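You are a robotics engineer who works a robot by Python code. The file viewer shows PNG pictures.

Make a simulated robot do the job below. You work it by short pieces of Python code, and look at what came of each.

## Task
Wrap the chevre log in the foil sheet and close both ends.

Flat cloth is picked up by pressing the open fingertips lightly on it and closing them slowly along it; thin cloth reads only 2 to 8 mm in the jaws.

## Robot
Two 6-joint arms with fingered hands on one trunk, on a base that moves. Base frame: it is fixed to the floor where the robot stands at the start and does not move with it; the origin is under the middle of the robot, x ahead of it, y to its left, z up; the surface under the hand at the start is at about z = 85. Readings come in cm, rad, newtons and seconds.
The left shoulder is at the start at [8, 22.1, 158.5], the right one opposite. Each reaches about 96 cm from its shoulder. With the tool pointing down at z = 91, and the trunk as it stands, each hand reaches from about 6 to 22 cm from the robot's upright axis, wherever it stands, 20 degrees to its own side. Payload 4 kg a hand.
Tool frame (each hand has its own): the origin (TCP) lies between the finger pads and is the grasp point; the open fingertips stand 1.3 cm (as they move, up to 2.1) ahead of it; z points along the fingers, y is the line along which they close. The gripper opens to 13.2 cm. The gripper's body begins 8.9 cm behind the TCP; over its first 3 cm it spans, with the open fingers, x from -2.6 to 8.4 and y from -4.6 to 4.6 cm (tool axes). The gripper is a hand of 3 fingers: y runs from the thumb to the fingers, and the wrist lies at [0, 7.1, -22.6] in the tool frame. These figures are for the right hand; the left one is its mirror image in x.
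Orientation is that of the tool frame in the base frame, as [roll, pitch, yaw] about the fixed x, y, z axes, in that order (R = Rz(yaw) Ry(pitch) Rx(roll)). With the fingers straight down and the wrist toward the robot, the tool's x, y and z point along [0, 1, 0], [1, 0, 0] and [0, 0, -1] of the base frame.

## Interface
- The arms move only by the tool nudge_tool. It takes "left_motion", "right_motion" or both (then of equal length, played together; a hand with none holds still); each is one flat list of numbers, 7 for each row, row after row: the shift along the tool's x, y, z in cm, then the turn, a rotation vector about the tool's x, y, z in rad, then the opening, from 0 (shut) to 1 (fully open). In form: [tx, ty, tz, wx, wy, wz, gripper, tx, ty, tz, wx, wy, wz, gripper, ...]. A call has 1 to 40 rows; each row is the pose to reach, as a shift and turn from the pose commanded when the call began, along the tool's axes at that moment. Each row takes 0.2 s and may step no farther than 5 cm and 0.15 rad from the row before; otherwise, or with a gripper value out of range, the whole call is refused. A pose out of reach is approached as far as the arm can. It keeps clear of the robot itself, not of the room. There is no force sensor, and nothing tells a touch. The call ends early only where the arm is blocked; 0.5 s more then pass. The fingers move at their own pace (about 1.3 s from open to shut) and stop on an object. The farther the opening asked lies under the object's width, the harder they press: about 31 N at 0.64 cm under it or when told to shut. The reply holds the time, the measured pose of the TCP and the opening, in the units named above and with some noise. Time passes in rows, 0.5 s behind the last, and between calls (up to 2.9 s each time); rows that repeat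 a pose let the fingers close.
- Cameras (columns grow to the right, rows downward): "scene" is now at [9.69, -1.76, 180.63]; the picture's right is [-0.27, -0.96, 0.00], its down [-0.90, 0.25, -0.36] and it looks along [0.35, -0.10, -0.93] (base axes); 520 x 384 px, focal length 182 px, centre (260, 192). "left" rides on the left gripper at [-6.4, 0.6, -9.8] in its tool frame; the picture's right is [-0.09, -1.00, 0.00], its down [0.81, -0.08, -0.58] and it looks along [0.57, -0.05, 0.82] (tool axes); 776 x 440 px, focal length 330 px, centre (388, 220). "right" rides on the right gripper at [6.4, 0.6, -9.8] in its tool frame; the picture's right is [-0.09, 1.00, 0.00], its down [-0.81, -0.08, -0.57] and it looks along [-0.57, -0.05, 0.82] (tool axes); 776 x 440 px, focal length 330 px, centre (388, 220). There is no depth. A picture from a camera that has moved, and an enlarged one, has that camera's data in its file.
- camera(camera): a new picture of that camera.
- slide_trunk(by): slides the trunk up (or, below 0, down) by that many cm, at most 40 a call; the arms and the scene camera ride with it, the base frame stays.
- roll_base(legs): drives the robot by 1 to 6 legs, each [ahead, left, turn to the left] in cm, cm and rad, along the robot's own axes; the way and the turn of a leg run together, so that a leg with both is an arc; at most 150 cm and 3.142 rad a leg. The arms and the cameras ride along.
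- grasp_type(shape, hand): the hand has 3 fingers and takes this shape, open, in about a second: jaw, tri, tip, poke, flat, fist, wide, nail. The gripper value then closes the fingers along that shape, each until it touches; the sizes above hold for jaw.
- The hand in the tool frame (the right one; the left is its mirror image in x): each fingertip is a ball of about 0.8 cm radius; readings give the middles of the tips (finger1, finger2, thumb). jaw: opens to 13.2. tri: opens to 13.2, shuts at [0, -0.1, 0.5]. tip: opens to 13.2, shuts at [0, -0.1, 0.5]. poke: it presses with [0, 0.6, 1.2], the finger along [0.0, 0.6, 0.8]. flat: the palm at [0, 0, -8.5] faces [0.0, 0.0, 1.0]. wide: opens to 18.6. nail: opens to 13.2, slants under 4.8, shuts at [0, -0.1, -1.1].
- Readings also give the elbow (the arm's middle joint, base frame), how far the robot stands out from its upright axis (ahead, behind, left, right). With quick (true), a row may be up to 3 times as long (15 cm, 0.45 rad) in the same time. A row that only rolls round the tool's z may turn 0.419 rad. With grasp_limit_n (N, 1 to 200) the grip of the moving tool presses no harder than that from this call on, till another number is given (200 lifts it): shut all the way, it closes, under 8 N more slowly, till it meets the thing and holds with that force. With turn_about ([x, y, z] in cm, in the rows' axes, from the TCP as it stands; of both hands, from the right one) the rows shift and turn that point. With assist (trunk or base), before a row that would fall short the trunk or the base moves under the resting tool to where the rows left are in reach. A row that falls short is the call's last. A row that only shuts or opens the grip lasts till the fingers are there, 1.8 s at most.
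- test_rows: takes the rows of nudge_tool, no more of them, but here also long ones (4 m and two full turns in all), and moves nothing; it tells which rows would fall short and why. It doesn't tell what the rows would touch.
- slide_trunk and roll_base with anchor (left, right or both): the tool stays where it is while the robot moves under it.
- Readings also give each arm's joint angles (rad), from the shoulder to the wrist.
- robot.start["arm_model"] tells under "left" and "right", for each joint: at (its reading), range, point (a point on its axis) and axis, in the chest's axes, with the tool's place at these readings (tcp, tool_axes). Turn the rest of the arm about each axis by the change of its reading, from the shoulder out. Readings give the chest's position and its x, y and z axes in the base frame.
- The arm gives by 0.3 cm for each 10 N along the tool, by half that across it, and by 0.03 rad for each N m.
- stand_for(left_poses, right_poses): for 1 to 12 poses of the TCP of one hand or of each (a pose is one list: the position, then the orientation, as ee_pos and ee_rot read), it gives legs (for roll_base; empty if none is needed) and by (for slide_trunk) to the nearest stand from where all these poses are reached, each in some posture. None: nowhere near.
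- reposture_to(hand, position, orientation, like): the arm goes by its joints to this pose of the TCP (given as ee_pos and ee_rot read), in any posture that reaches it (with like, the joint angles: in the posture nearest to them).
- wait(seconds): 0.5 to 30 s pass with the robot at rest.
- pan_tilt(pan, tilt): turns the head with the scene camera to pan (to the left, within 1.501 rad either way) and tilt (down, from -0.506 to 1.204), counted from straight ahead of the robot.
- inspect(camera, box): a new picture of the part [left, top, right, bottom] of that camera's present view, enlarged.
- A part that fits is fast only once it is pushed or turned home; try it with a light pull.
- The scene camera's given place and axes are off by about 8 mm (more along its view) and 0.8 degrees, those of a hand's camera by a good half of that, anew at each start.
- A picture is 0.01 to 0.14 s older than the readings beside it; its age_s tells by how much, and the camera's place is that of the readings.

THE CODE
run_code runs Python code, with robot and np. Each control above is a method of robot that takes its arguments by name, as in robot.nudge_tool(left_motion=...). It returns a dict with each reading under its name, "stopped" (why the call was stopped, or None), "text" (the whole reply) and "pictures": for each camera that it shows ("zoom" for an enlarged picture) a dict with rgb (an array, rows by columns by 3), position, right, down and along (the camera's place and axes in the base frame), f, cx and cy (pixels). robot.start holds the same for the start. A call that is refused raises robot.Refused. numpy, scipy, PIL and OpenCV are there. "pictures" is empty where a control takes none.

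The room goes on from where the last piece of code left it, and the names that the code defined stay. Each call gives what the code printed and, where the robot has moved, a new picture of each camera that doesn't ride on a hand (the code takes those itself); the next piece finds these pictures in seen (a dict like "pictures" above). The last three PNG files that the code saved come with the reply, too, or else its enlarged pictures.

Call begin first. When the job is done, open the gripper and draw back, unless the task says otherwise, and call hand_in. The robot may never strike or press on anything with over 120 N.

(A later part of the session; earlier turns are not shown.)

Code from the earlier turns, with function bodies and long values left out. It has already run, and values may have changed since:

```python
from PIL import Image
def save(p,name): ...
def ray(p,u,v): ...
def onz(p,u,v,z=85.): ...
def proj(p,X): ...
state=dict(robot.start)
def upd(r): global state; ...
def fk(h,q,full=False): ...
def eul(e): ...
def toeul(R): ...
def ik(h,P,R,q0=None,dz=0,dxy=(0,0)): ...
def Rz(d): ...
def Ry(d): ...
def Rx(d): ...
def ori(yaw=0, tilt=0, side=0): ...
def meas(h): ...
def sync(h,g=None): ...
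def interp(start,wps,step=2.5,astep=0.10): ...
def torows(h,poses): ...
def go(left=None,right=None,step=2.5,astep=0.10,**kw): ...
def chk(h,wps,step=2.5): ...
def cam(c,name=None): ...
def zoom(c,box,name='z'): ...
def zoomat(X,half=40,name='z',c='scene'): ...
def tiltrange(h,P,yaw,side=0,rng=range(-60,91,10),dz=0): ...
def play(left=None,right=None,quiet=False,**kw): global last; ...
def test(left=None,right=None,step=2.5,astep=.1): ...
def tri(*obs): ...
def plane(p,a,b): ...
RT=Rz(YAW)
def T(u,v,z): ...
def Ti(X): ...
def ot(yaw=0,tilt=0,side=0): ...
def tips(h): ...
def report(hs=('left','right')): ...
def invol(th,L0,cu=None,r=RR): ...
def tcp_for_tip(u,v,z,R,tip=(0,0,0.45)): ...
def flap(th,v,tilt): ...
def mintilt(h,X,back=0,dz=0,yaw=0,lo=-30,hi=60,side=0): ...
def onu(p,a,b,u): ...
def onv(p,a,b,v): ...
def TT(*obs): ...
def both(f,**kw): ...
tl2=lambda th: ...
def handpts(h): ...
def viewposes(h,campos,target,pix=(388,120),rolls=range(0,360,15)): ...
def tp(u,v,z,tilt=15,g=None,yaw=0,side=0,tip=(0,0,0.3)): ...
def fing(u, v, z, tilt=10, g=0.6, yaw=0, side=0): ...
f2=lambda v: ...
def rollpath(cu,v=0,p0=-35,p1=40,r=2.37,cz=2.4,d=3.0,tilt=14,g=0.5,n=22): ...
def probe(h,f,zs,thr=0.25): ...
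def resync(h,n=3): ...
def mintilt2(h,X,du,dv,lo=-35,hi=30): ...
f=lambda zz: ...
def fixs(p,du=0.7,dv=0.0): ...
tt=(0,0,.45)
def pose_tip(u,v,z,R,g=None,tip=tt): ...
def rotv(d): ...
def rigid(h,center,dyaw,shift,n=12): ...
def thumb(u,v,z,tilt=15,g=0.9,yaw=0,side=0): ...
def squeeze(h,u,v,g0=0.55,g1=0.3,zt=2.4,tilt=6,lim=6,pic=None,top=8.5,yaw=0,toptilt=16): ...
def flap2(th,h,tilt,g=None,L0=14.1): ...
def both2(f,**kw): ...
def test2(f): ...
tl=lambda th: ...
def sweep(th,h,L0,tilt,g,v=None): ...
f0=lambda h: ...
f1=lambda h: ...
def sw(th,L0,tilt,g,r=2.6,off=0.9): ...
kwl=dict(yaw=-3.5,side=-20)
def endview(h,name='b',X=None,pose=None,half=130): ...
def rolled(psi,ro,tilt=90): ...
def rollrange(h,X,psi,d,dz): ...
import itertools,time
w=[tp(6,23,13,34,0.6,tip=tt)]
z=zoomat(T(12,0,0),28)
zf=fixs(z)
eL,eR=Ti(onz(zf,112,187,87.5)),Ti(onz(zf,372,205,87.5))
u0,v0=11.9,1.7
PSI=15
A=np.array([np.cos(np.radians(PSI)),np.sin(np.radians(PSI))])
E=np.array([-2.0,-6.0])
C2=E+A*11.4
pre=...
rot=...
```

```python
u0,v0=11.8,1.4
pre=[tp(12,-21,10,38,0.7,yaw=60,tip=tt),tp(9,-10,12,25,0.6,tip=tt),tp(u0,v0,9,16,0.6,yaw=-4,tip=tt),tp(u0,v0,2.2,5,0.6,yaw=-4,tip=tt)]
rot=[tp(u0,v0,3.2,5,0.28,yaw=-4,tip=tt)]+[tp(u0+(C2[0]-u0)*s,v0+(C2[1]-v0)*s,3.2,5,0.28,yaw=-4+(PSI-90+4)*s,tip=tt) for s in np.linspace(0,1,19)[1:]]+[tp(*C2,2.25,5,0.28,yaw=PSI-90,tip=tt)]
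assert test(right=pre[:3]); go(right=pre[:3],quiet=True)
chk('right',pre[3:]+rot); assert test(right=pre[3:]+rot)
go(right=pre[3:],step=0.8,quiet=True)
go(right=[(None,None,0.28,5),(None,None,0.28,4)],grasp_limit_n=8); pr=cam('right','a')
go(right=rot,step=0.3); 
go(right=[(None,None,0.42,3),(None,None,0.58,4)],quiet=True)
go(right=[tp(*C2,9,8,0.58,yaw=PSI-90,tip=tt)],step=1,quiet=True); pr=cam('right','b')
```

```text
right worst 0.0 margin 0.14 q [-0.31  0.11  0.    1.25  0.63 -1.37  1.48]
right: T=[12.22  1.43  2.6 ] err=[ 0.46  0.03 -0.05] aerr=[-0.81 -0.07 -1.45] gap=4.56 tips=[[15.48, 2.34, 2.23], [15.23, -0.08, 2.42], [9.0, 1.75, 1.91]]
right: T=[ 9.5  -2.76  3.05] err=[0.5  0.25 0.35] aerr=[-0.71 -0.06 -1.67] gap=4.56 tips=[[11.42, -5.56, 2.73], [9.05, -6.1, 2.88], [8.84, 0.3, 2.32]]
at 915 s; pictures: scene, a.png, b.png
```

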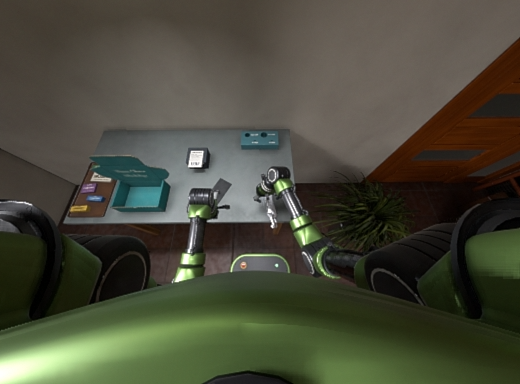

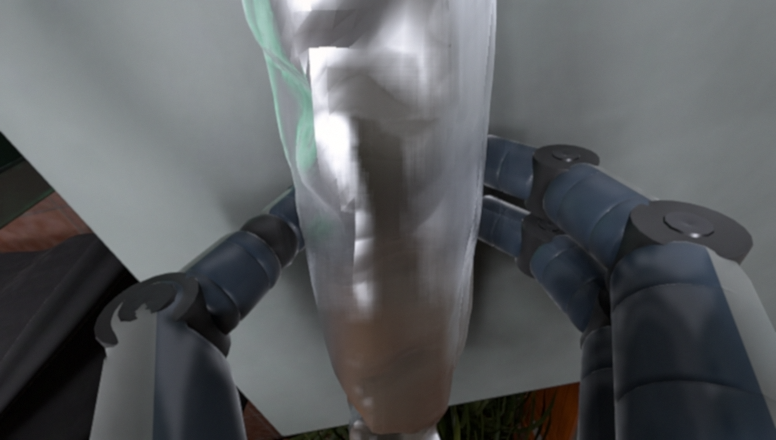

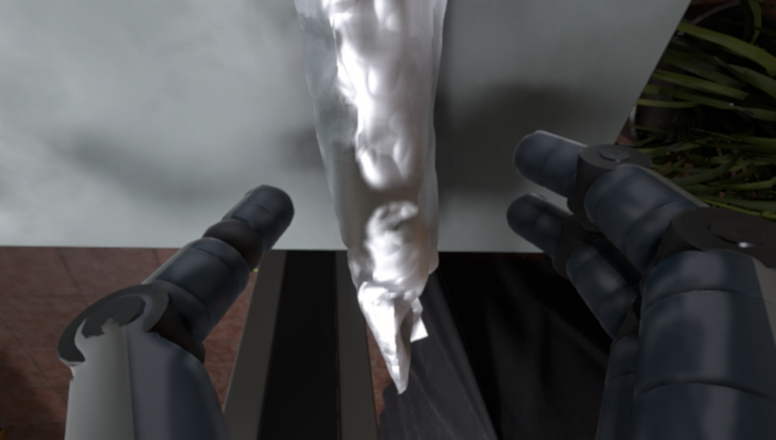

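```python
resync('right',2); resync('left',1)
wr=[tp(9,-14,14,25,0.5,yaw=-40,tip=tt),tp(8,-22,26,70,0.5,tip=tt)]; wl=[tp(8,24,26,70,0.6,tip=tt)]
chk('right',wr);chk('left',wl); assert test(wl,wr); go(left=wl,right=wr,quiet=True)
r=upd(robot.roll_base(legs=[[-14,0,0]])); print(r['stopped'])
r=upd(robot.slide_trunk(by=-12)); print(r['stopped'])
resync('right',1); resync('left',1); report(); print(Ti(state['chest position']))
r=upd(robot.slide_trunk(by=-8,anchor='both')); print(r['stopped'])
resync('right',2); resync('left',2); report(); print(Ti(state['chest position']))
z=zoomat(T(8,-3,0),45)
```

```text
right worst 0.0 margin 0.11 q [ 0.11 -0.58  0.    2.27  0.06 -1.18 -0.13]
left worst 0.0 margin 0.29 q [-0.01 -0.59  0.    2.28 -0.01 -1.17  0.01]
None
None
left: T=[-6.25 24.14 13.91] err=[0. 0. 0.] aerr=[-0.  0.  0.] gap=7.81 tips=[[-4.19, 22.92, 18.2], [-4.12, 25.42, 18.12], [-7.54, 24.09, 9.17]]
right: T=[ -5.99 -22.2   13.98] err=[-0.01  0.   -0.01] aerr=[ 0. -0. -0.] gap=6.62 tips=[[-4.15, -21.0, 17.65], [-4.15, -23.4, 17.64], [-7.05, -22.22, 9.94]]
[-49.58   2.09  61.4 ]
None
left: T=[-6.12 24.31 13.77] err=[0. 0. 0.] aerr=[-0.  0.  0.] gap=7.81 tips=[[-4.06, 23.08, 18.06], [-3.99, 25.58, 17.98], [-7.41, 24.26, 9.03]]
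right: T=[ -5.96 -22.21  13.97] err=[-0.01 -0.   -0.02] aerr=[-0.  0.  0.] gap=6.62 tips=[[-4.11, -21.0, 17.63], [-4.11, -23.4, 17.63], [-7.03, -22.23, 9.93]]
[-49.44   2.05  53.61]
at 930 s; pictures: scene, z.png
```

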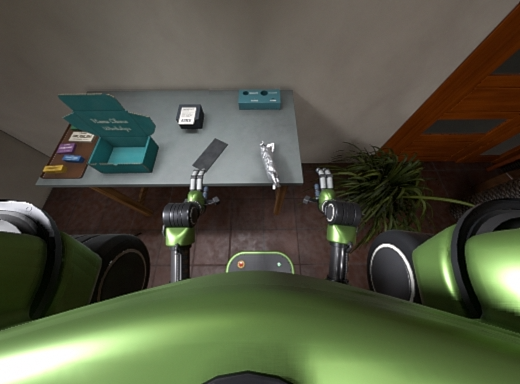

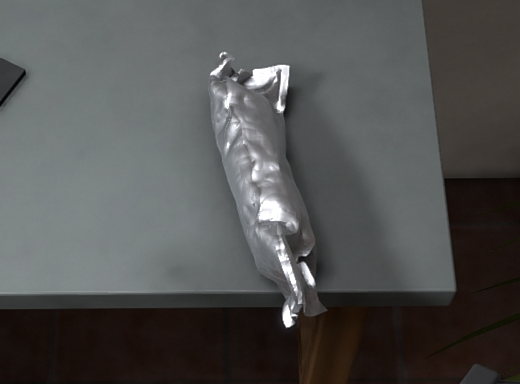

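```python
C2m=np.array([9.45,-2.8]); PSI=13.5; A=np.array([np.cos(np.radians(PSI)),np.sin(np.radians(PSI))])
wl=[tp(2,16,14,50,0.6,yaw=40,tip=tt),tp(7,5,13,20,0.6,yaw=85,tip=tt),tp(*C2m,9,0,0.6,yaw=PSI+90,tip=tt)]
wl2=[tp(*C2m,2.2,0,0.6,yaw=PSI+90,tip=tt)]
chk('left',wl+wl2)
def ax(s,ro,g,z=2.6,lat=0,C=None):
    C=C2m if C is None else C
    p=C-A*s+lat*np.array([-A[1],A[0]]); return pose_tip(p[0],p[1],z,rolled(PSI,ro),g)
wr=[tp(-12,-16,8,80,0.5,yaw=8,tip=tt),ax(21,0,0.45),ax(21,-45,0.45),ax(21,-90,0.45)]
chk('right',wr+[ax(11.4,-90,0.45)]+[ax(10.5,ro,0) for ro in range(-80,151,10)])
assert test(left=wl+wl2) and test(right=wr)
go(left=wl,quiet=True); pl=cam('left','a')
go(right=wr); pr=cam('right','b')
```

```text
left worst 3.57 margin 0.0 q [-0.38  0.44  0.    1.35  0.56 -1.38  2.2 ]
right worst 0.0 margin 0.02 q [-0.3  -0.3   0.    1.35  2.84 -1.15 -0.33]
left hand would fall short: row 7, 8, 9, 10, 11, 12, 13, 14, 15, 16, 17, 18, 19, 20, 21 (row 7: joint 5 at its end (1 is at the shoulder); short by 1.5 cm and 0.105 rad; another posture of the arm reaches the last pose; with assist the robot looks for a place from which the rows are in reach)
left fingertips at the last pose, as now bent (base frame): [[38.1, -11.0, 87.4], [35.8, -11.7, 87.4], [39.8, -20.6, 87.5]]
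Traceback (most recent call last):
  File "code140", line 11, in <module>
    assert test(left=wl+wl2) and test(right=wr)
           ^^^^^^^^^^^^^^^^^^^^^^^^^^^^^^^^^^^^
AssertionError
at 930 s; pictures: scene
```

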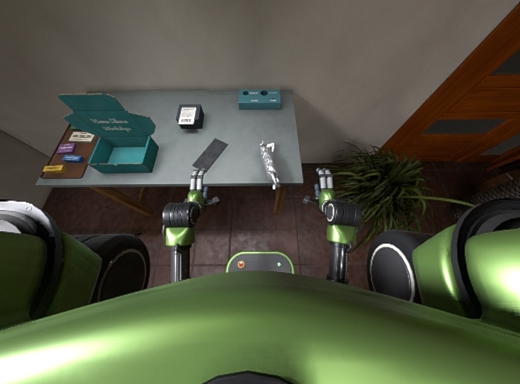

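```python
wl=[tp(0,16,14,0,0.6,yaw=90,side=-55,tip=tt),tp(6,4,13,0,0.6,yaw=100,side=-25,tip=tt),tp(*C2m,9,0,0.6,yaw=PSI+90,tip=tt)]
chk('left',wl+wl2)
assert test(left=wl+wl2) and test(right=wr)
go(left=wl,quiet=True); pl=cam('left','a')
go(right=wr); pr=cam('right','b')
```

```text
left worst 0.0 margin 0.09 q [-0.38  0.44  0.    1.35  0.56 -1.38  2.2 ]
right: T=[-11.48  -7.99   2.44] err=[-0.08 -0.19 -0.16] aerr=[0.2  0.18 0.23] gap=5.93 tips=[[-11.8, -4.19, 1.22], [-11.87, -4.17, 3.62], [-10.22, -11.6, 2.46]]
at 942 s; pictures: scene, a.png, b.png
```

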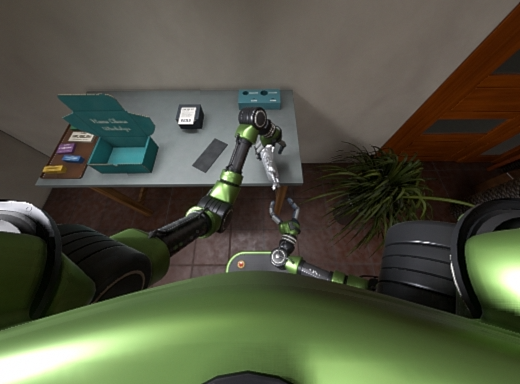

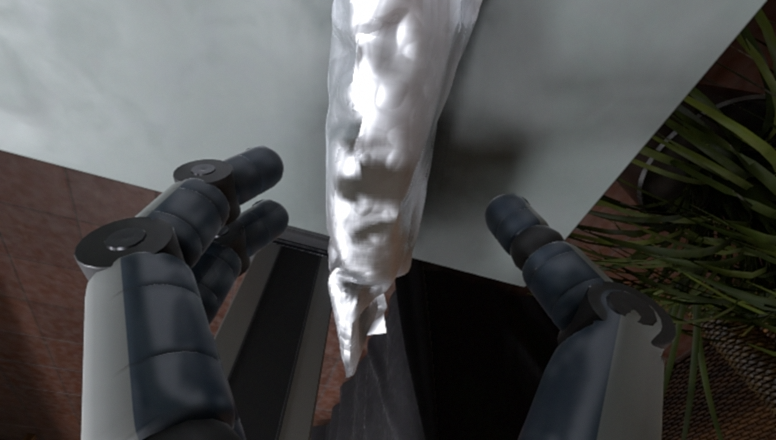

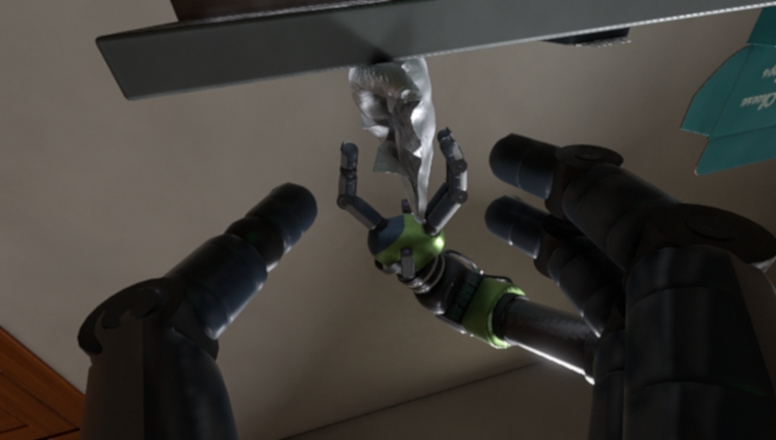

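```python
def axc(X,C=None):
    C=C2m if C is None else C
    d=X[:2]-C; return np.array([-(d@A),d@np.array([-A[1],A[0]]),X[2]])
for n,a_,b_ in [('top',(348,377),(421,225)),('low corner',(386,333),(375,170))]:
    X,e=TT((pl,*a_),(pr,*b_)); print(n,axc(X),e)
print('log sides',[axc(Ti(onz(pl,*uv,87.4))) for uv in [(329,120),(442,120),(329,245),(411,268)]])
go(left=wl2,step=0.8,quiet=True); go(left=[(None,None,0.28,5),(None,None,0.28,4)],grasp_limit_n=8); pl=cam('left','a'); pr=cam('right','b')
```

```text
top [18.31  1.26  5.68] [0.02, 0.02]
low corner [13.43 -1.15  4.99] [0.09, 0.09]
log sides [array([-0.52,  3.08,  2.4 ]), array([-1.08, -2.82,  2.4 ]), array([7.97, 3.14, 2.4 ]), array([ 9.54, -2.63,  2.4 ])]
left: T=[ 9.33 -2.93  3.07] err=[-0.12 -0.13  0.42] aerr=[0.02 0.06 0.04] gap=4.6 tips=[[9.79, 0.42, 2.43], [7.4, -0.08, 2.59], [10.12, -5.92, 2.65]]
at 949 s; pictures: scene, a.png, b.png
```

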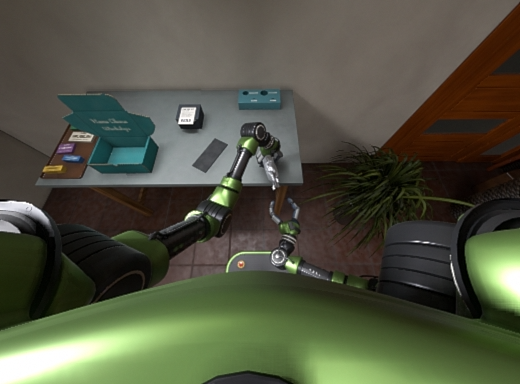

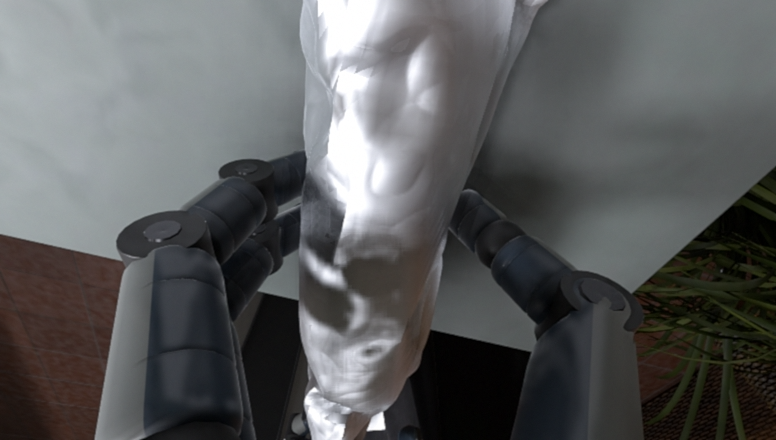

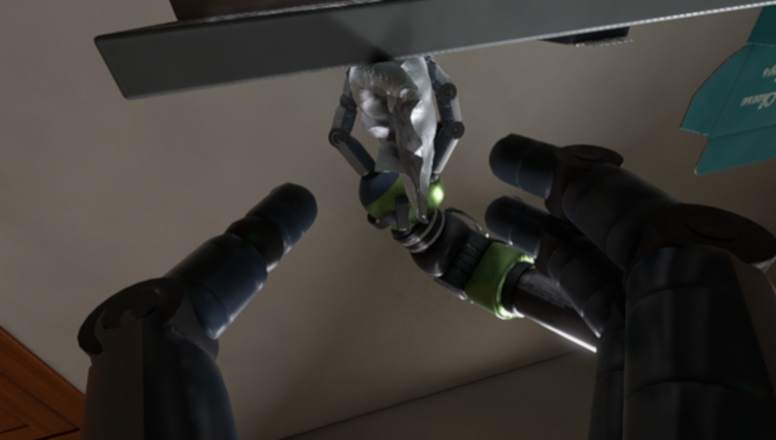

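```python
z=zoomat(T(-2,-5,2),30); zf=fixs(z,0.5)
print(proj(zf,T(*(C2m-A*7.4),4.6)),proj(zf,T(*(C2m-A*11.4),2.6)))
b=zoom('right',[310,40,480,240],'b')
```

```text
[252.05 110.72] [269.84 194.84]
at 952 s; pictures: z.png, b.png
```

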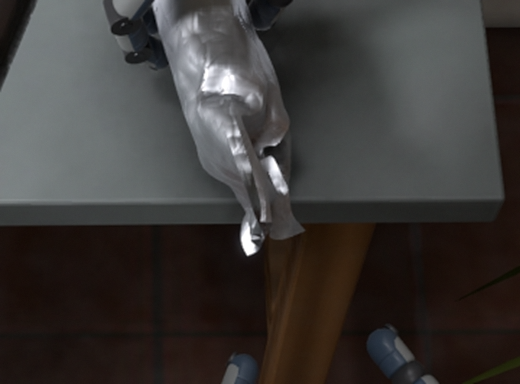

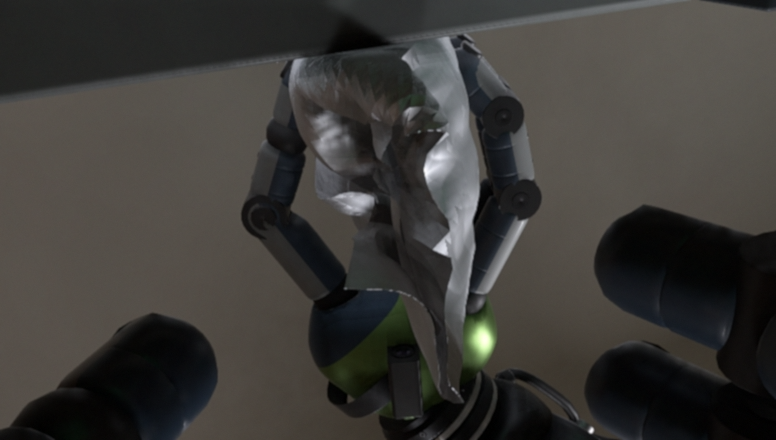

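```python
for n,a_,b_ in [('top',(264,221),(457,402)),('flap corner',(304,232),(347,288)),('bottom',(250,254),(430,120))]:
    X,e=TT((zf,*a_),(b,*b_)); print(n,axc(X),e)
print([axc(Ti(onz(zf,*uv,87.4))) for uv in [(200,165),(290,140)]])
```

```text
top [15.19  1.8   7.88] [0.0, 0.0]
flap corner [14.68 -0.78  4.39] [0.07, 0.07]
bottom [13.64  1.54  0.75] [0.02, 0.02]
[array([8.73, 3.06, 2.4 ]), array([ 8.41, -1.97,  2.4 ])]
at 952 s; pictures: none, as the robot has not moved
```

```python
w=[ax(16,-90,0.45,3.2,0.6),ax(11.9,-90,0.45,3.2,0.6)]
assert test(right=w); go(right=w,step=1,quiet=True)
go(right=[(None,None,0,8),(None,None,0,5)],grasp_limit_n=25); pr=cam('right','c')
def twist(r0,r1,s0,s1,z0,z1,l0,l1,C=None):
    n=int(abs(r1-r0)/5)
    return [ax(s0+(s1-s0)*t,r0+(r1-r0)*t,0,z0+(z1-z0)*t,l0+(l1-l0)*t,C) for t in np.linspace(0,1,n+1)[1:]]
w=twist(-90,10,11.9,11.4,3.2,2.7,0.6,0.3)
assert test(right=w); go(right=w); report(['left']); pr=cam('right','a'); z=zoomat(T(0,-5,2),30)
```

```text
right: T=[-2.85 -5.1   3.07] err=[-0.15 -0.   -0.13] aerr=[0.13 0.18 0.23] gap=0.59 tips=[[-2.72, -4.54, 1.92], [-2.75, -4.49, 4.23], [-2.78, -5.38, 3.08]]
right: T=[-2.18 -5.36  2.74] err=[-0.04 -0.09  0.04] aerr=[ 0.08 -0.2  -0.14] gap=0.26 tips=[[-2.17, -4.29, 3.44], [-1.58, -6.6, 3.03], [-2.16, -5.32, 2.56]]
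left: T=[ 9.38 -3.01  3.07] err=[-0.07 -0.21  0.42] aerr=[-0.02 -0.06  0.04] gap=4.57 tips=[[9.81, 0.28, 2.47], [7.5, -0.3, 2.6], [10.17, -6.0, 2.65]]
at 964 s; pictures: scene, c.png, a.png, z.png
```

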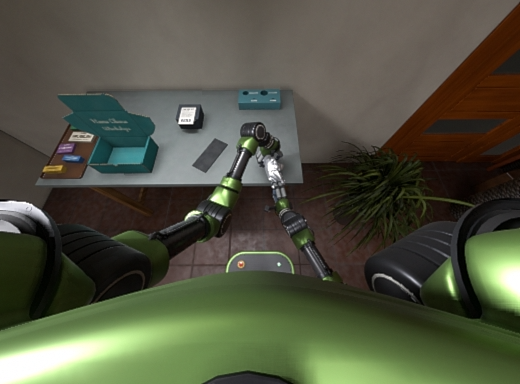

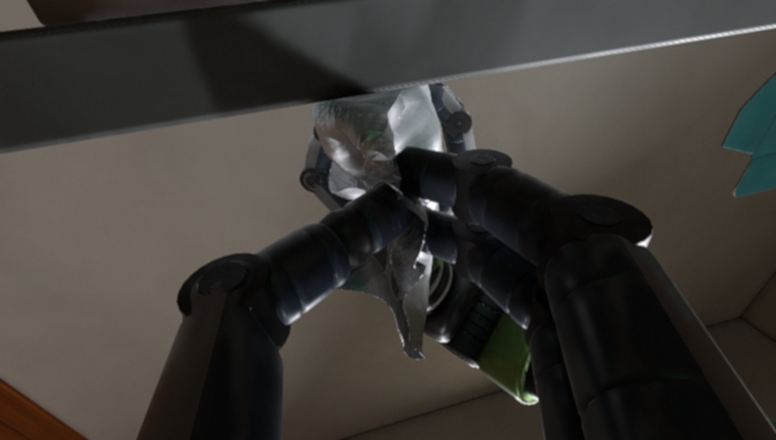

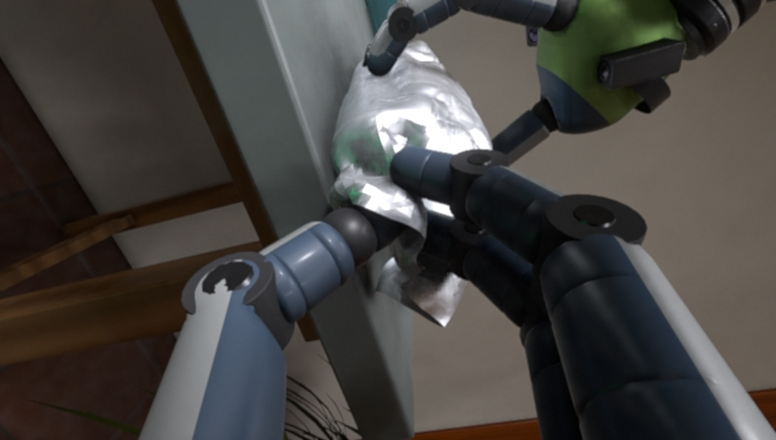

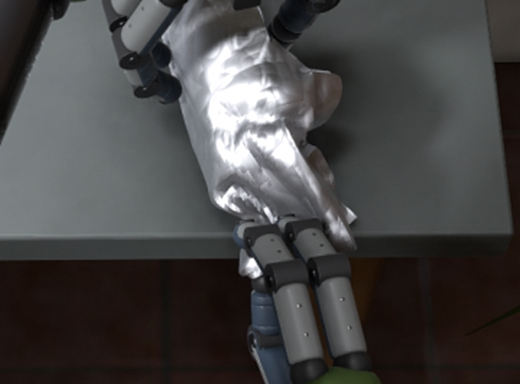

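```python
w=twist(10,110,11.4,10.6,2.7,2.6,0.3,0.2)
assert test(right=w); go(right=w); report(['left']); pr=cam('right','a'); pl=cam('left','b'); z=zoomat(T(0,-5,2),30)
```

```text
right: T=[-1.48 -5.03  2.63] err=[-0.14  0.15  0.03] aerr=[-0.13 -0.03 -0.02] gap=0.23 tips=[[-1.03, -5.82, 3.54], [-1.18, -5.02, 1.26], [-1.5, -4.92, 2.62]]
left: T=[ 9.37 -2.97  3.08] err=[-0.08 -0.17  0.43] aerr=[-0.02 -0.06 -0.08] gap=4.57 tips=[[9.81, 0.32, 2.48], [7.5, -0.25, 2.61], [10.16, -5.96, 2.66]]
at 969 s; pictures: scene, a.png, b.png, z.png
```

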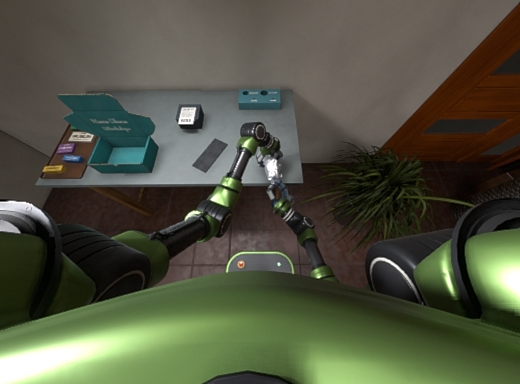

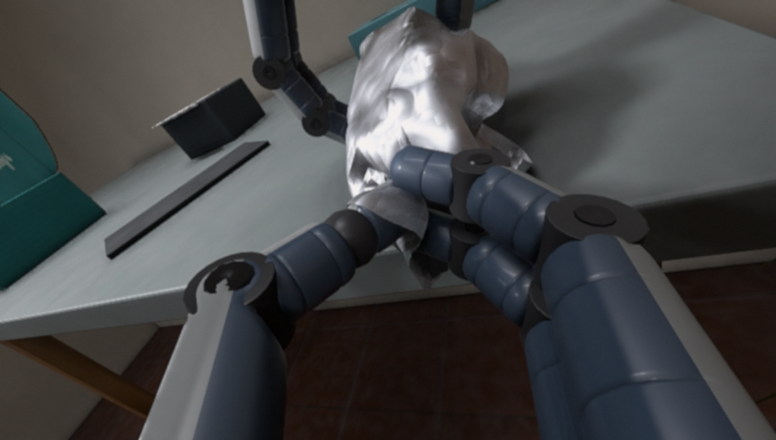

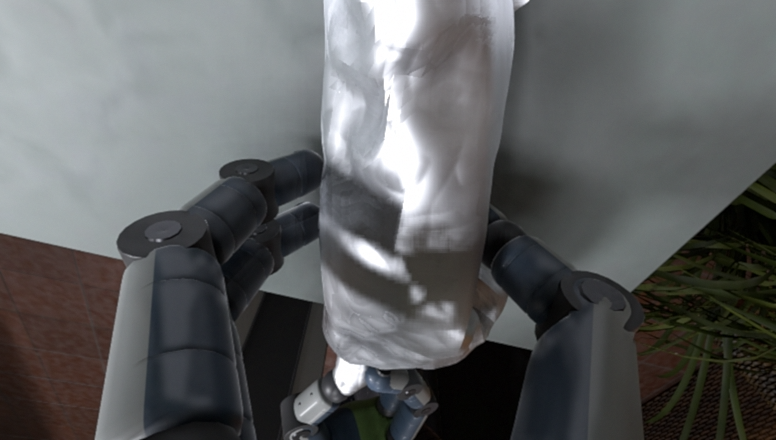

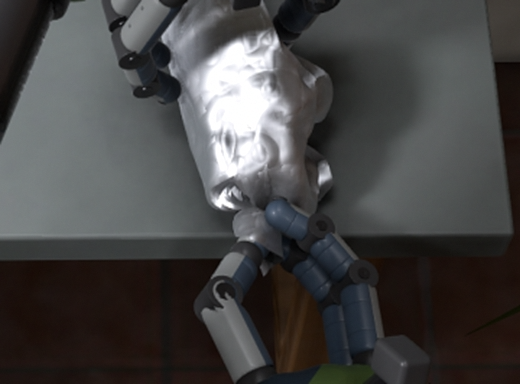

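```python
w=twist(110,145,10.6,10.4,2.6,2.6,0.2,0.2)
assert test(right=w); go(right=w); go(right=[(None,None,0,4)],quiet=True)
go(right=[(None,None,0.3,5),(None,None,0.3,3)],quiet=True); pr=cam('right','c')
w=[ax(12,145,0.35,2.6,0.2),ax(14,145,0.45,2.6,0.2)]
assert test(right=w); go(right=w,step=0.5,quiet=True); pr=cam('right','a'); z=zoomat(T(0,-5,2),30)
```

```text
right: T=[-1.25 -5.16  2.57] err=[-0.1  -0.02 -0.03] aerr=[0.  0.2 0.2] gap=0.27 tips=[[-0.64, -6.38, 2.77], [-1.14, -4.36, 1.42], [-1.35, -5.08, 2.7]]
at 978 s; pictures: scene, c.png, a.png, z.png
```

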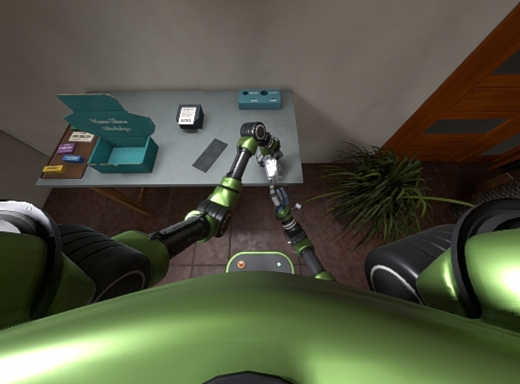

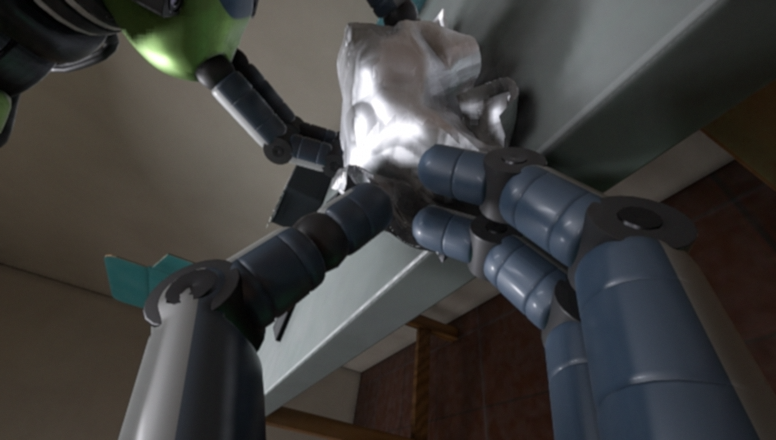

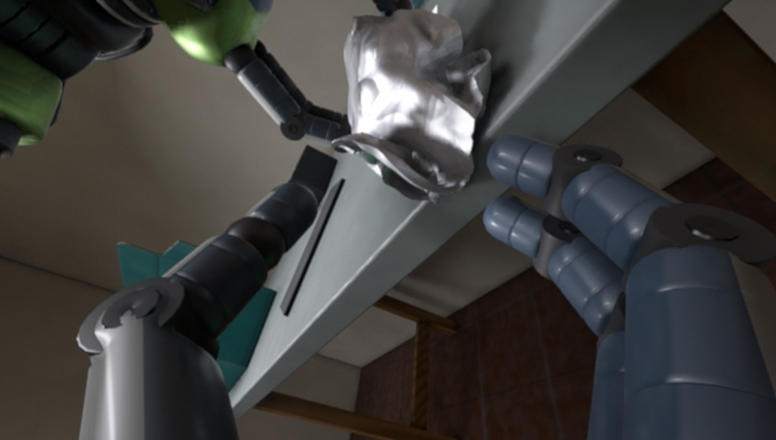

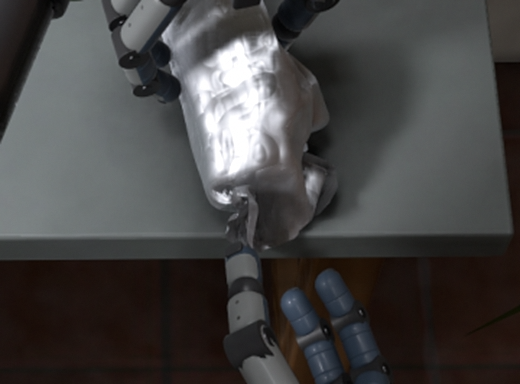

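```python
def look(h,X,half=110):
    p=robot.camera(camera=h)['pictures'][h]; u,v=proj(p,X); hv=half*440/776*1.3
    u=np.clip(u,half,776-half); v=np.clip(v,hv,440-hv)
    b=robot.inspect(camera=h,box=[int(u-half),int(v-hv),int(u+half),int(v+hv)])['pictures']['zoom']; return b
def upright(b):
    # turn the picture by quarter turns so that world up is nearest to picture up
    up=np.array([0,0,1.]); r=np.array(b['right'])@up; d=np.array(b['down'])@up
    k=0 if -d>=abs(r) else (2 if d>=abs(r) else (1 if r>0 else 3))
    return np.rot90(b['rgb'],k)
def montage(ims,name='m',H=520):
    out=[]
    for im in ims:
        I=Image.fromarray(np.ascontiguousarray(im).astype(np.uint8)); out.append(np.asarray(I.resize((int(I.width*H/I.height),H),Image.LANCZOS)))
    Image.fromarray(np.hstack(out)).save(name+'.png')
def bright(im,g=0.65): return (255*(np.asarray(im)/255.)**g)
ims=[]; Xe=T(*(C2m-A*8.5),2.6)
for ro in (145,90,10,-80):
    w=[ax(17,ro,0.9,3.0,0)] if ro==145 else [ax(17,r_,0.9,3.0,0) for r_ in np.linspace(prev,ro,4)[1:]]
    assert test(right=w); go(right=w,astep=0.14,quiet=True); prev=ro
    ims.append(bright(upright(look('right',Xe,100))))
montage(ims[:2],'a'); montage(ims[2:],'b'); z=zoomat(T(2,-5,2),26)
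```

```text
at 987 s; pictures: scene, a.png, b.png, z.png
```

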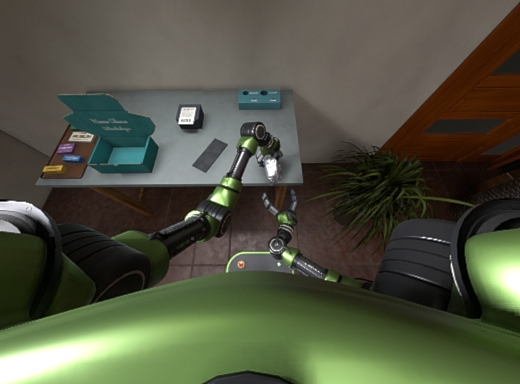

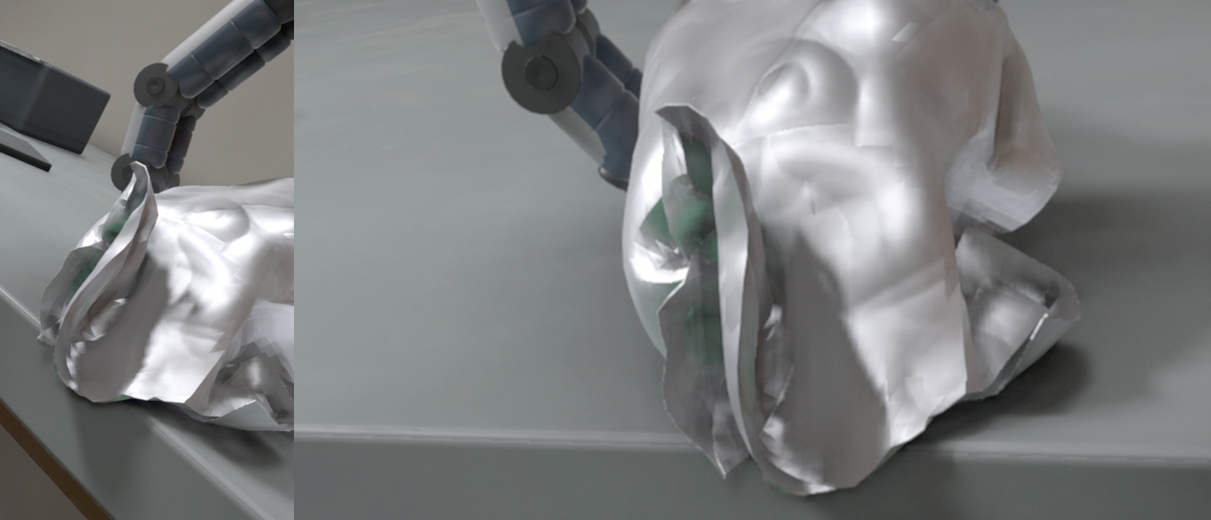

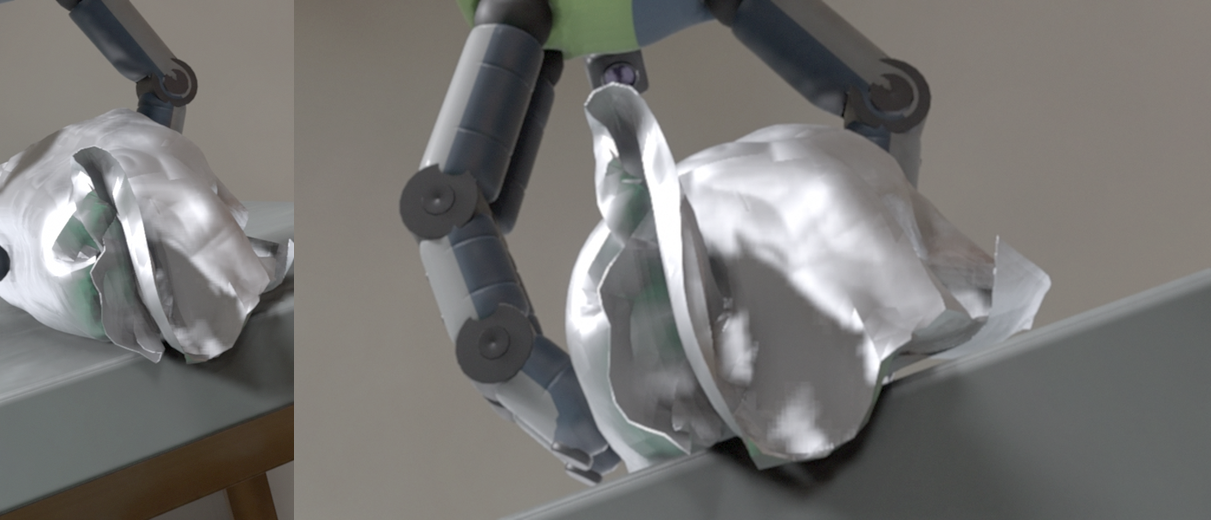

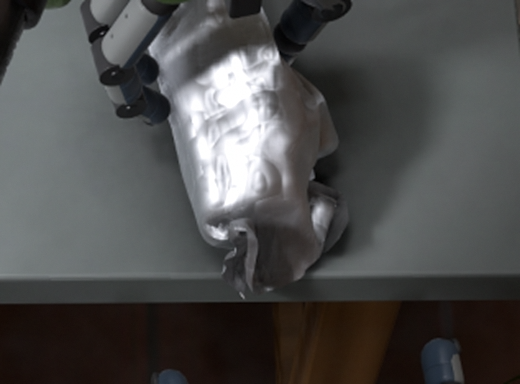

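```python
w=[ax(22,-80,0.6,3.0,0)]; go(right=w,quiet=True)
def lturn(zz,y0,y1,C0,C1,tilt1=0,n=36):
    return [tp(*(C0+(C1-C0)*s),zz,tilt1*s,0.28,yaw=y0+(y1-y0)*s,tip=tt) for s in np.linspace(0,1,n+1)]
for zz in (3.2,5,6.5):
  for t1 in (0,10,20):
    print(zz,t1,end=' '); chk('left',lturn(zz,PSI+90,PSI-90,C2m,np.array([8.0,-3.0]),t1,12))
```

```text
3.2 0 left worst 3.31 margin 0.0 q [-0.58  1.14  0.    0.03 -0.46 -1.77 -0.71]
3.2 10 left worst 4.2 margin 0.0 q [-0.53  0.63  0.    1.05 -0.41 -2.01 -0.94]
3.2 20 left worst 4.8 margin 0.0 q [-0.48  0.52  0.    1.28 -0.29 -2.01 -0.95]
5 0 left worst 3.86 margin 0.0 q [-0.58  1.16  0.    0.03 -0.46 -1.81 -0.72]
5 10 left worst 5.08 margin 0.0 q [-0.52  0.65  0.    1.05 -0.42 -2.01 -0.95]
5 20 left worst 6.03 margin 0.0 q [-0.47  0.52  0.    1.29 -0.29 -2.01 -0.97]
6.5 0 left worst 4.3 margin 0.0 q [-0.58  1.18  0.    0.03 -0.47 -1.84 -0.73]
6.5 10 left worst 5.76 margin 0.0 q [-0.52  0.67  0.    1.05 -0.42 -2.01 -0.97]
6.5 20 left worst 7.01 margin 0.0 q [-0.47  0.53  0.    1.31 -0.29 -2.01 -0.98]
at 988 s; pictures: scene
```

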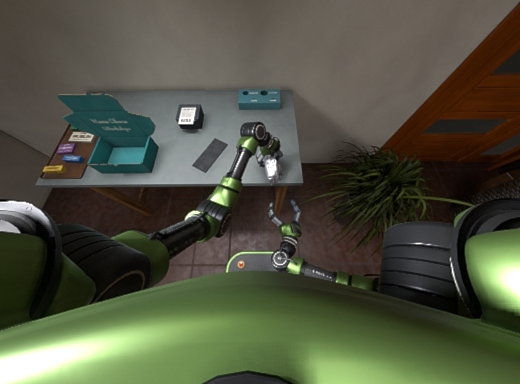

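```python
for zz in (3.2,9):
    q=state['left_joint angles']; res=[]
    for y in list(range(100,171,10)):
        q,e=ik('left',*tp(*C2m,zz,0,yaw=y,tip=tt)[:2],q); res.append((y,float(round(e,1)),float(round(q[6],2))))
    q=state['left_joint angles']
    for y in list(range(90,9,-10)):
        q,e=ik('left',*tp(*C2m,zz,0,yaw=y,tip=tt)[:2],q); res.append((y,float(round(e,1)),float(round(q[5],2))))
    print(zz,res)
```

```text
3.2 [(100, 0.0, 2.16), (110, 0.0, 2.32), (120, 0.0, 2.5), (130, 0.0, 2.69), (140, 0.0, 2.89), (150, 2.1, 3.0), (160, 6.7, 3.0), (170, 11.2, 3.0), (90, 0.0, -1.51), (80, 0.0, -1.61), (70, 0.0, -1.7), (60, 0.0, -1.79), (50, 0.0, -1.87), (40, 0.0, -1.95), (30, 0.3, -2.01), (20, 1.4, -2.01), (10, 1.7, -2.01)]
9 [(100, 0.0, 2.24), (110, 0.0, 2.4), (120, 0.0, 2.56), (130, 0.0, 2.74), (140, 0.0, 2.92), (150, 2.5, 3.0), (160, 7.1, 3.0), (170, 11.7, 3.0), (90, 0.0, -1.64), (80, 0.0, -1.72), (70, 0.0, -1.81), (60, 0.0, -1.9), (50, 0.0, -1.99), (40, 1.9, -2.01), (30, 3.8, -2.01), (20, 4.2, -2.01), (10, 3.5, -1.92)]
at 988 s; pictures: none, as the robot has not moved
```

```python
w=[ax(22,-40,0.6,5,-3),ax(22,0,0.6,8,-8),tp(-12,-24,10,70,0.5,tip=tt)]
assert test(right=w); go(right=w,quiet=True)
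go(left=[(None,None,0.42,3),(None,None,0.6,4)],quiet=True)
go(left=[tp(*C2m,9,0,0.6,yaw=PSI+90,tip=tt)],step=1,quiet=True); pl=cam('left','a')
r=upd(robot.slide_trunk(by=6)); r=upd(robot.roll_base(legs=[[13,0,0]],anchor='left')); print(r['stopped'])
r=upd(robot.slide_trunk(by=14,anchor='left')); print(r['stopped'])
resync('left',2); resync('right',1); report(); print(Ti(state['chest position']))
z=zoomat(T(8,-3,0),30)
```

```text
right hand would fall short: row 16, 17, 18, 19 (row 16: the arm would meet the robot's body; short by 1.6 cm and 0.087 rad; no clear posture reaches the last pose from here; it does with the base 10.0 cm ahead and 0.0 to the left; it does with the tool turned by [-0.052, -0.192, -0.175] rad about the base axes; with assist the robot looks for a place from which the rows are in reach)
right fingertips at the last pose, as now bent (base frame): [[19.9, -37.0, 99.5], [19.9, -39.4, 99.5], [16.6, -38.4, 90.6]]
Traceback (most recent call last):
  File "code151", line 3, in <module>
    assert test(right=w); go(right=w,quiet=True)
           ~~~~^^^^^^^^^
AssertionError
at 988 s; pictures: scene
```

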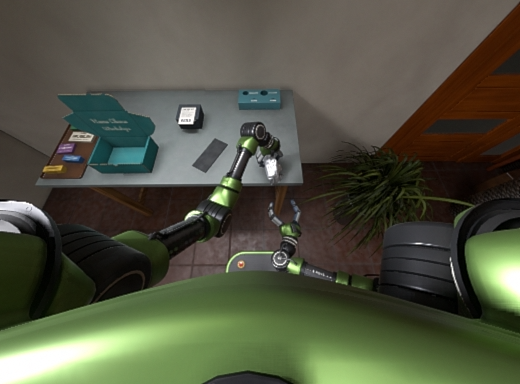

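```python
w=[ax(22,-40,0.6,5,-3),ax(20,0,0.6,9,-8),tp(-5,-24,13,70,0.5,tip=tt)]
assert test(right=w); go(right=w,quiet=True)
go(left=[(None,None,0.42,3),(None,None,0.6,4)],quiet=True)
go(left=[tp(*C2m,9,0,0.6,yaw=PSI+90,tip=tt)],step=1,quiet=True); pl=cam('left','a')
r=upd(robot.slide_trunk(by=3)); r=upd(robot.roll_base(legs=[[13,0,0]],anchor='left')); print(r['stopped'])
r=upd(robot.slide_trunk(by=16.5,anchor='left')); print(r['stopped'])
resync('left',2); resync('right',1); report(); print(Ti(state['chest position']))
z=zoomat(T(8,-3,0),30)
```

```text
None
None
left: T=[ 9.55 -2.87 12.73] err=[-0.   -0.    0.02] aerr=[-0. -0. -0.] gap=7.82 tips=[[9.63, 1.97, 12.22], [7.26, 1.43, 12.25], [10.64, -7.54, 12.31]]
right: T=[  7.56 -24.06  32.62] err=[0. 0. 0.] aerr=[-0. -0.  0.] gap=6.58 tips=[[9.44, -22.85, 36.3], [9.44, -25.28, 36.38], [6.48, -24.0, 28.57]]
[-36.18   1.97  72.53]
at 1006 s; pictures: scene, a.png, z.png
```

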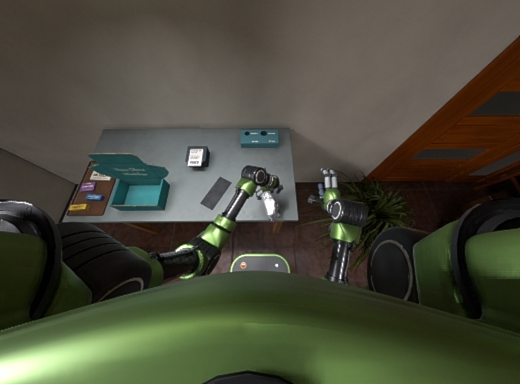

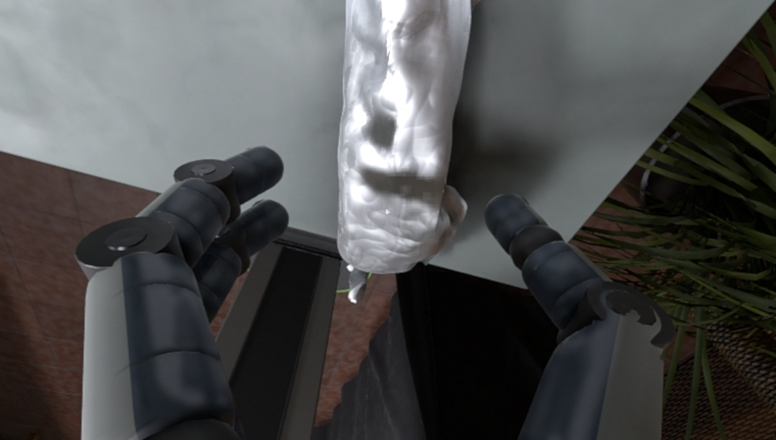

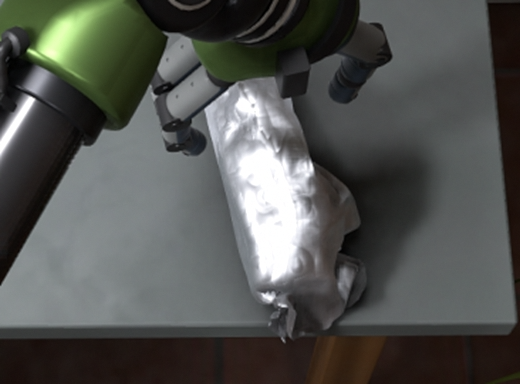

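```python
print([axc(Ti(onz(pl,*uv,87.4))) for uv in [(346,20),(470,20),(338,240),(440,240)]])
C3=np.array([8.3,-3.2]); Cg=C2m+np.array([0.05,-0.25])
pre=[tp(*Cg,8,0,0.6,yaw=PSI+89,tip=tt),tp(*Cg,2.2,0,0.6,yaw=PSI+89,tip=tt)]
t1=lturn(3.6,PSI+89,PSI,Cg,(Cg+C3)/2,4,18); 
t2=[tp(*((Cg+C3)/2+(C3-(Cg+C3)/2)*s),3.6,4-4*s,0.28,yaw=PSI-90*s,tip=tt) for s in np.linspace(0,1,19)[1:]]
chk('left',pre+t1+t2); assert test(left=pre+t1)
go(left=pre,step=0.8,quiet=True); go(left=[(None,None,0.28,5),(None,None,0.28,4)],grasp_limit_n=8)
go(left=t1[:1],step=0.4,quiet=True); go(left=t1[1:],quiet=True); pl=cam('left','a')
assert test(left=t2); go(left=t2); pl=cam('left','b'); z=zoomat(T(8,-3,0),30)
```

```text
[array([-5.07,  2.27,  2.4 ]), array([-5.59, -3.18,  2.4 ]), array([7.41, 2.52, 2.4 ]), array([ 6.76, -4.16,  2.4 ])]
left worst 0.0 margin 0.1 q [-0.72  0.46  0.    0.8  -0.39 -1.84 -0.6 ]
left: T=[ 9.57 -3.01  2.57] err=[ 0.07  0.04 -0.08] aerr=[ 0.28 -0.29  0.18] gap=4.75 tips=[[10.03, 0.56, 2.1], [7.67, -0.06, 2.03], [10.27, -6.05, 2.13]]
left: T=[ 8.3  -3.16  4.11] err=[-0.    0.04  0.06] aerr=[ 0.34 -0.27 -0.17] gap=4.59 tips=[[7.88, -6.54, 3.61], [10.15, -5.99, 3.57], [7.56, -0.12, 3.69]]
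at 1023 s; pictures: scene, a.png, b.png, z.png
```

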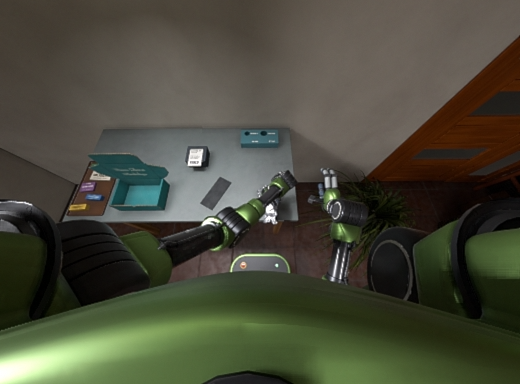

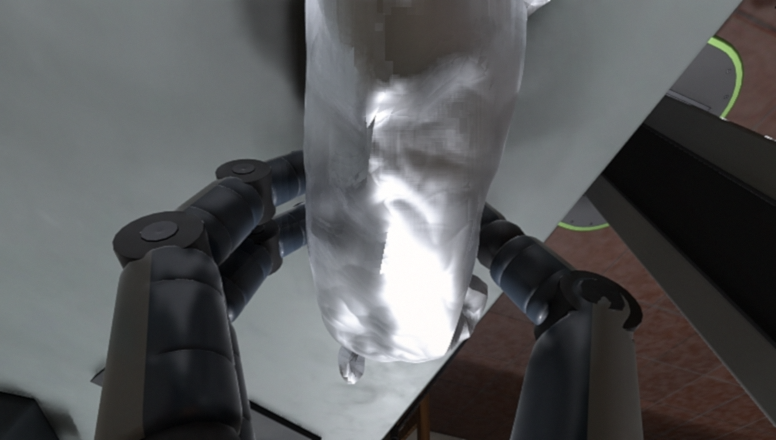

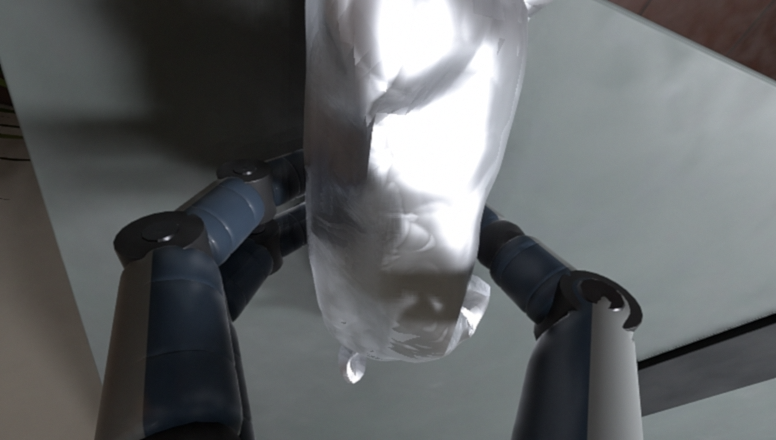

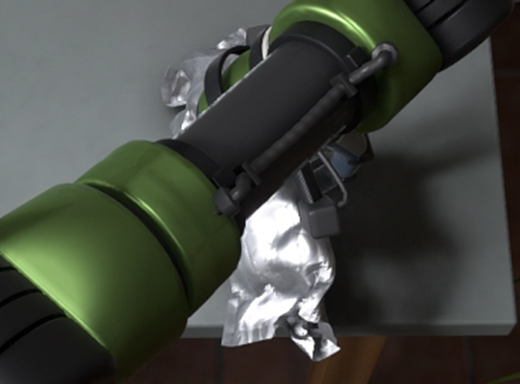

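```python
go(left=[tp(*C3,2.2,0,0.28,yaw=PSI-90,tip=tt)],step=0.25,quiet=True)
go(left=[(None,None,0.42,3),(None,None,0.6,4)],quiet=True)
w=[tp(*C3,8.5,8,0.6,yaw=PSI-90,tip=tt)]; assert test(left=w); go(left=w,step=1,quiet=True); pl=cam('left','a')
w=[tp(*C3,10,15,0.6,yaw=PSI-45,tip=tt),tp(*C3,10,15,0.6,yaw=PSI,tip=tt)]; assert test(left=w); go(left=w,astep=0.13,quiet=True)
w=[tp(*C3,10,8,0.6,yaw=PSI+45,tip=tt),tp(*C3,10,0,0.7,yaw=PSI+90,tip=tt)]; assert test(left=w); go(left=w,astep=0.13,quiet=True); pl=cam('left','b')
w=[tp(6,14,14,0,0.7,yaw=PSI+90,side=-20,tip=tt)]; assert test(left=w); go(left=w,quiet=True); z=zoomat(T(8,-3,0),30)
```

```text
left hand would fall short: row 4, 5, 6, 7, 8, 9 (row 4: joint 5 at its end (1 is at the shoulder); short by 0.4 cm and 0.105 rad; another posture of the arm reaches the last pose; with assist the robot looks for a place from which the rows are in reach)
left fingertips at the last pose, as now bent (base frame): [[42.0, -16.0, 96.2], [41.3, -13.8, 96.2], [32.8, -17.6, 93.8]]
Traceback (most recent call last):
  File "code154", line 5, in <module>
    w=[tp(*C3,10,15,0.6,yaw=PSI-45,tip=tt),tp(*C3,10,15,0.6,yaw=PSI,tip=tt)]; assert test(left=w); go(left=w,astep=0.13,quiet=True)
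                                                                                     ~~~~^^^^^^^^
AssertionError
at 1029 s; pictures: scene, a.png
```

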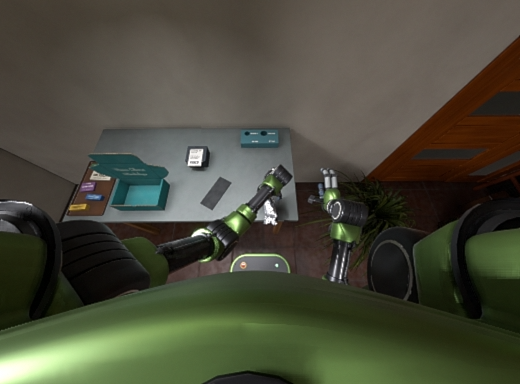

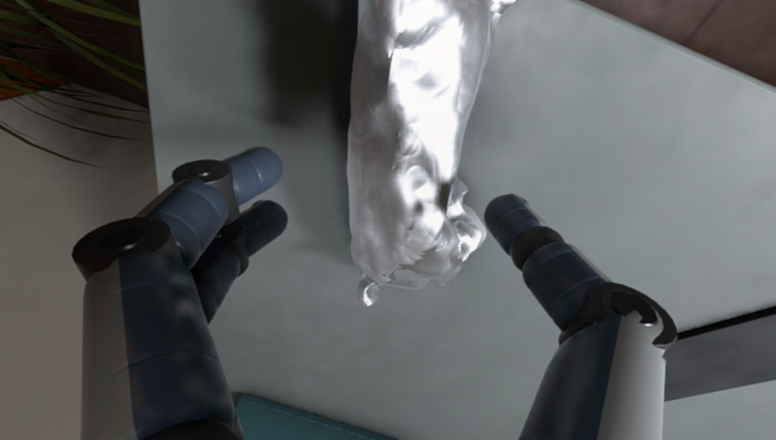

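```python
w=[tp(*C3,11,25,0.6,yaw=PSI-60,tip=tt),tp(*C3,12,32,0.6,yaw=PSI-30,tip=tt),tp(*C3,12,30,0.6,yaw=PSI,tip=tt)]; assert test(left=w); go(left=w,astep=0.13,quiet=True)
w=[tp(*C3,11,15,0.6,yaw=PSI+45,tip=tt),tp(*C3,10,0,0.7,yaw=PSI+90,tip=tt)]; assert test(left=w); go(left=w,astep=0.13,quiet=True); pl=cam('left','b')
w=[tp(6,14,14,0,0.7,yaw=PSI+90,side=-20,tip=tt)]; assert test(left=w); go(left=w,quiet=True); z=zoomat(T(8,-3,0),30)
```

```text
at 1039 s; pictures: scene, b.png, z.png
```

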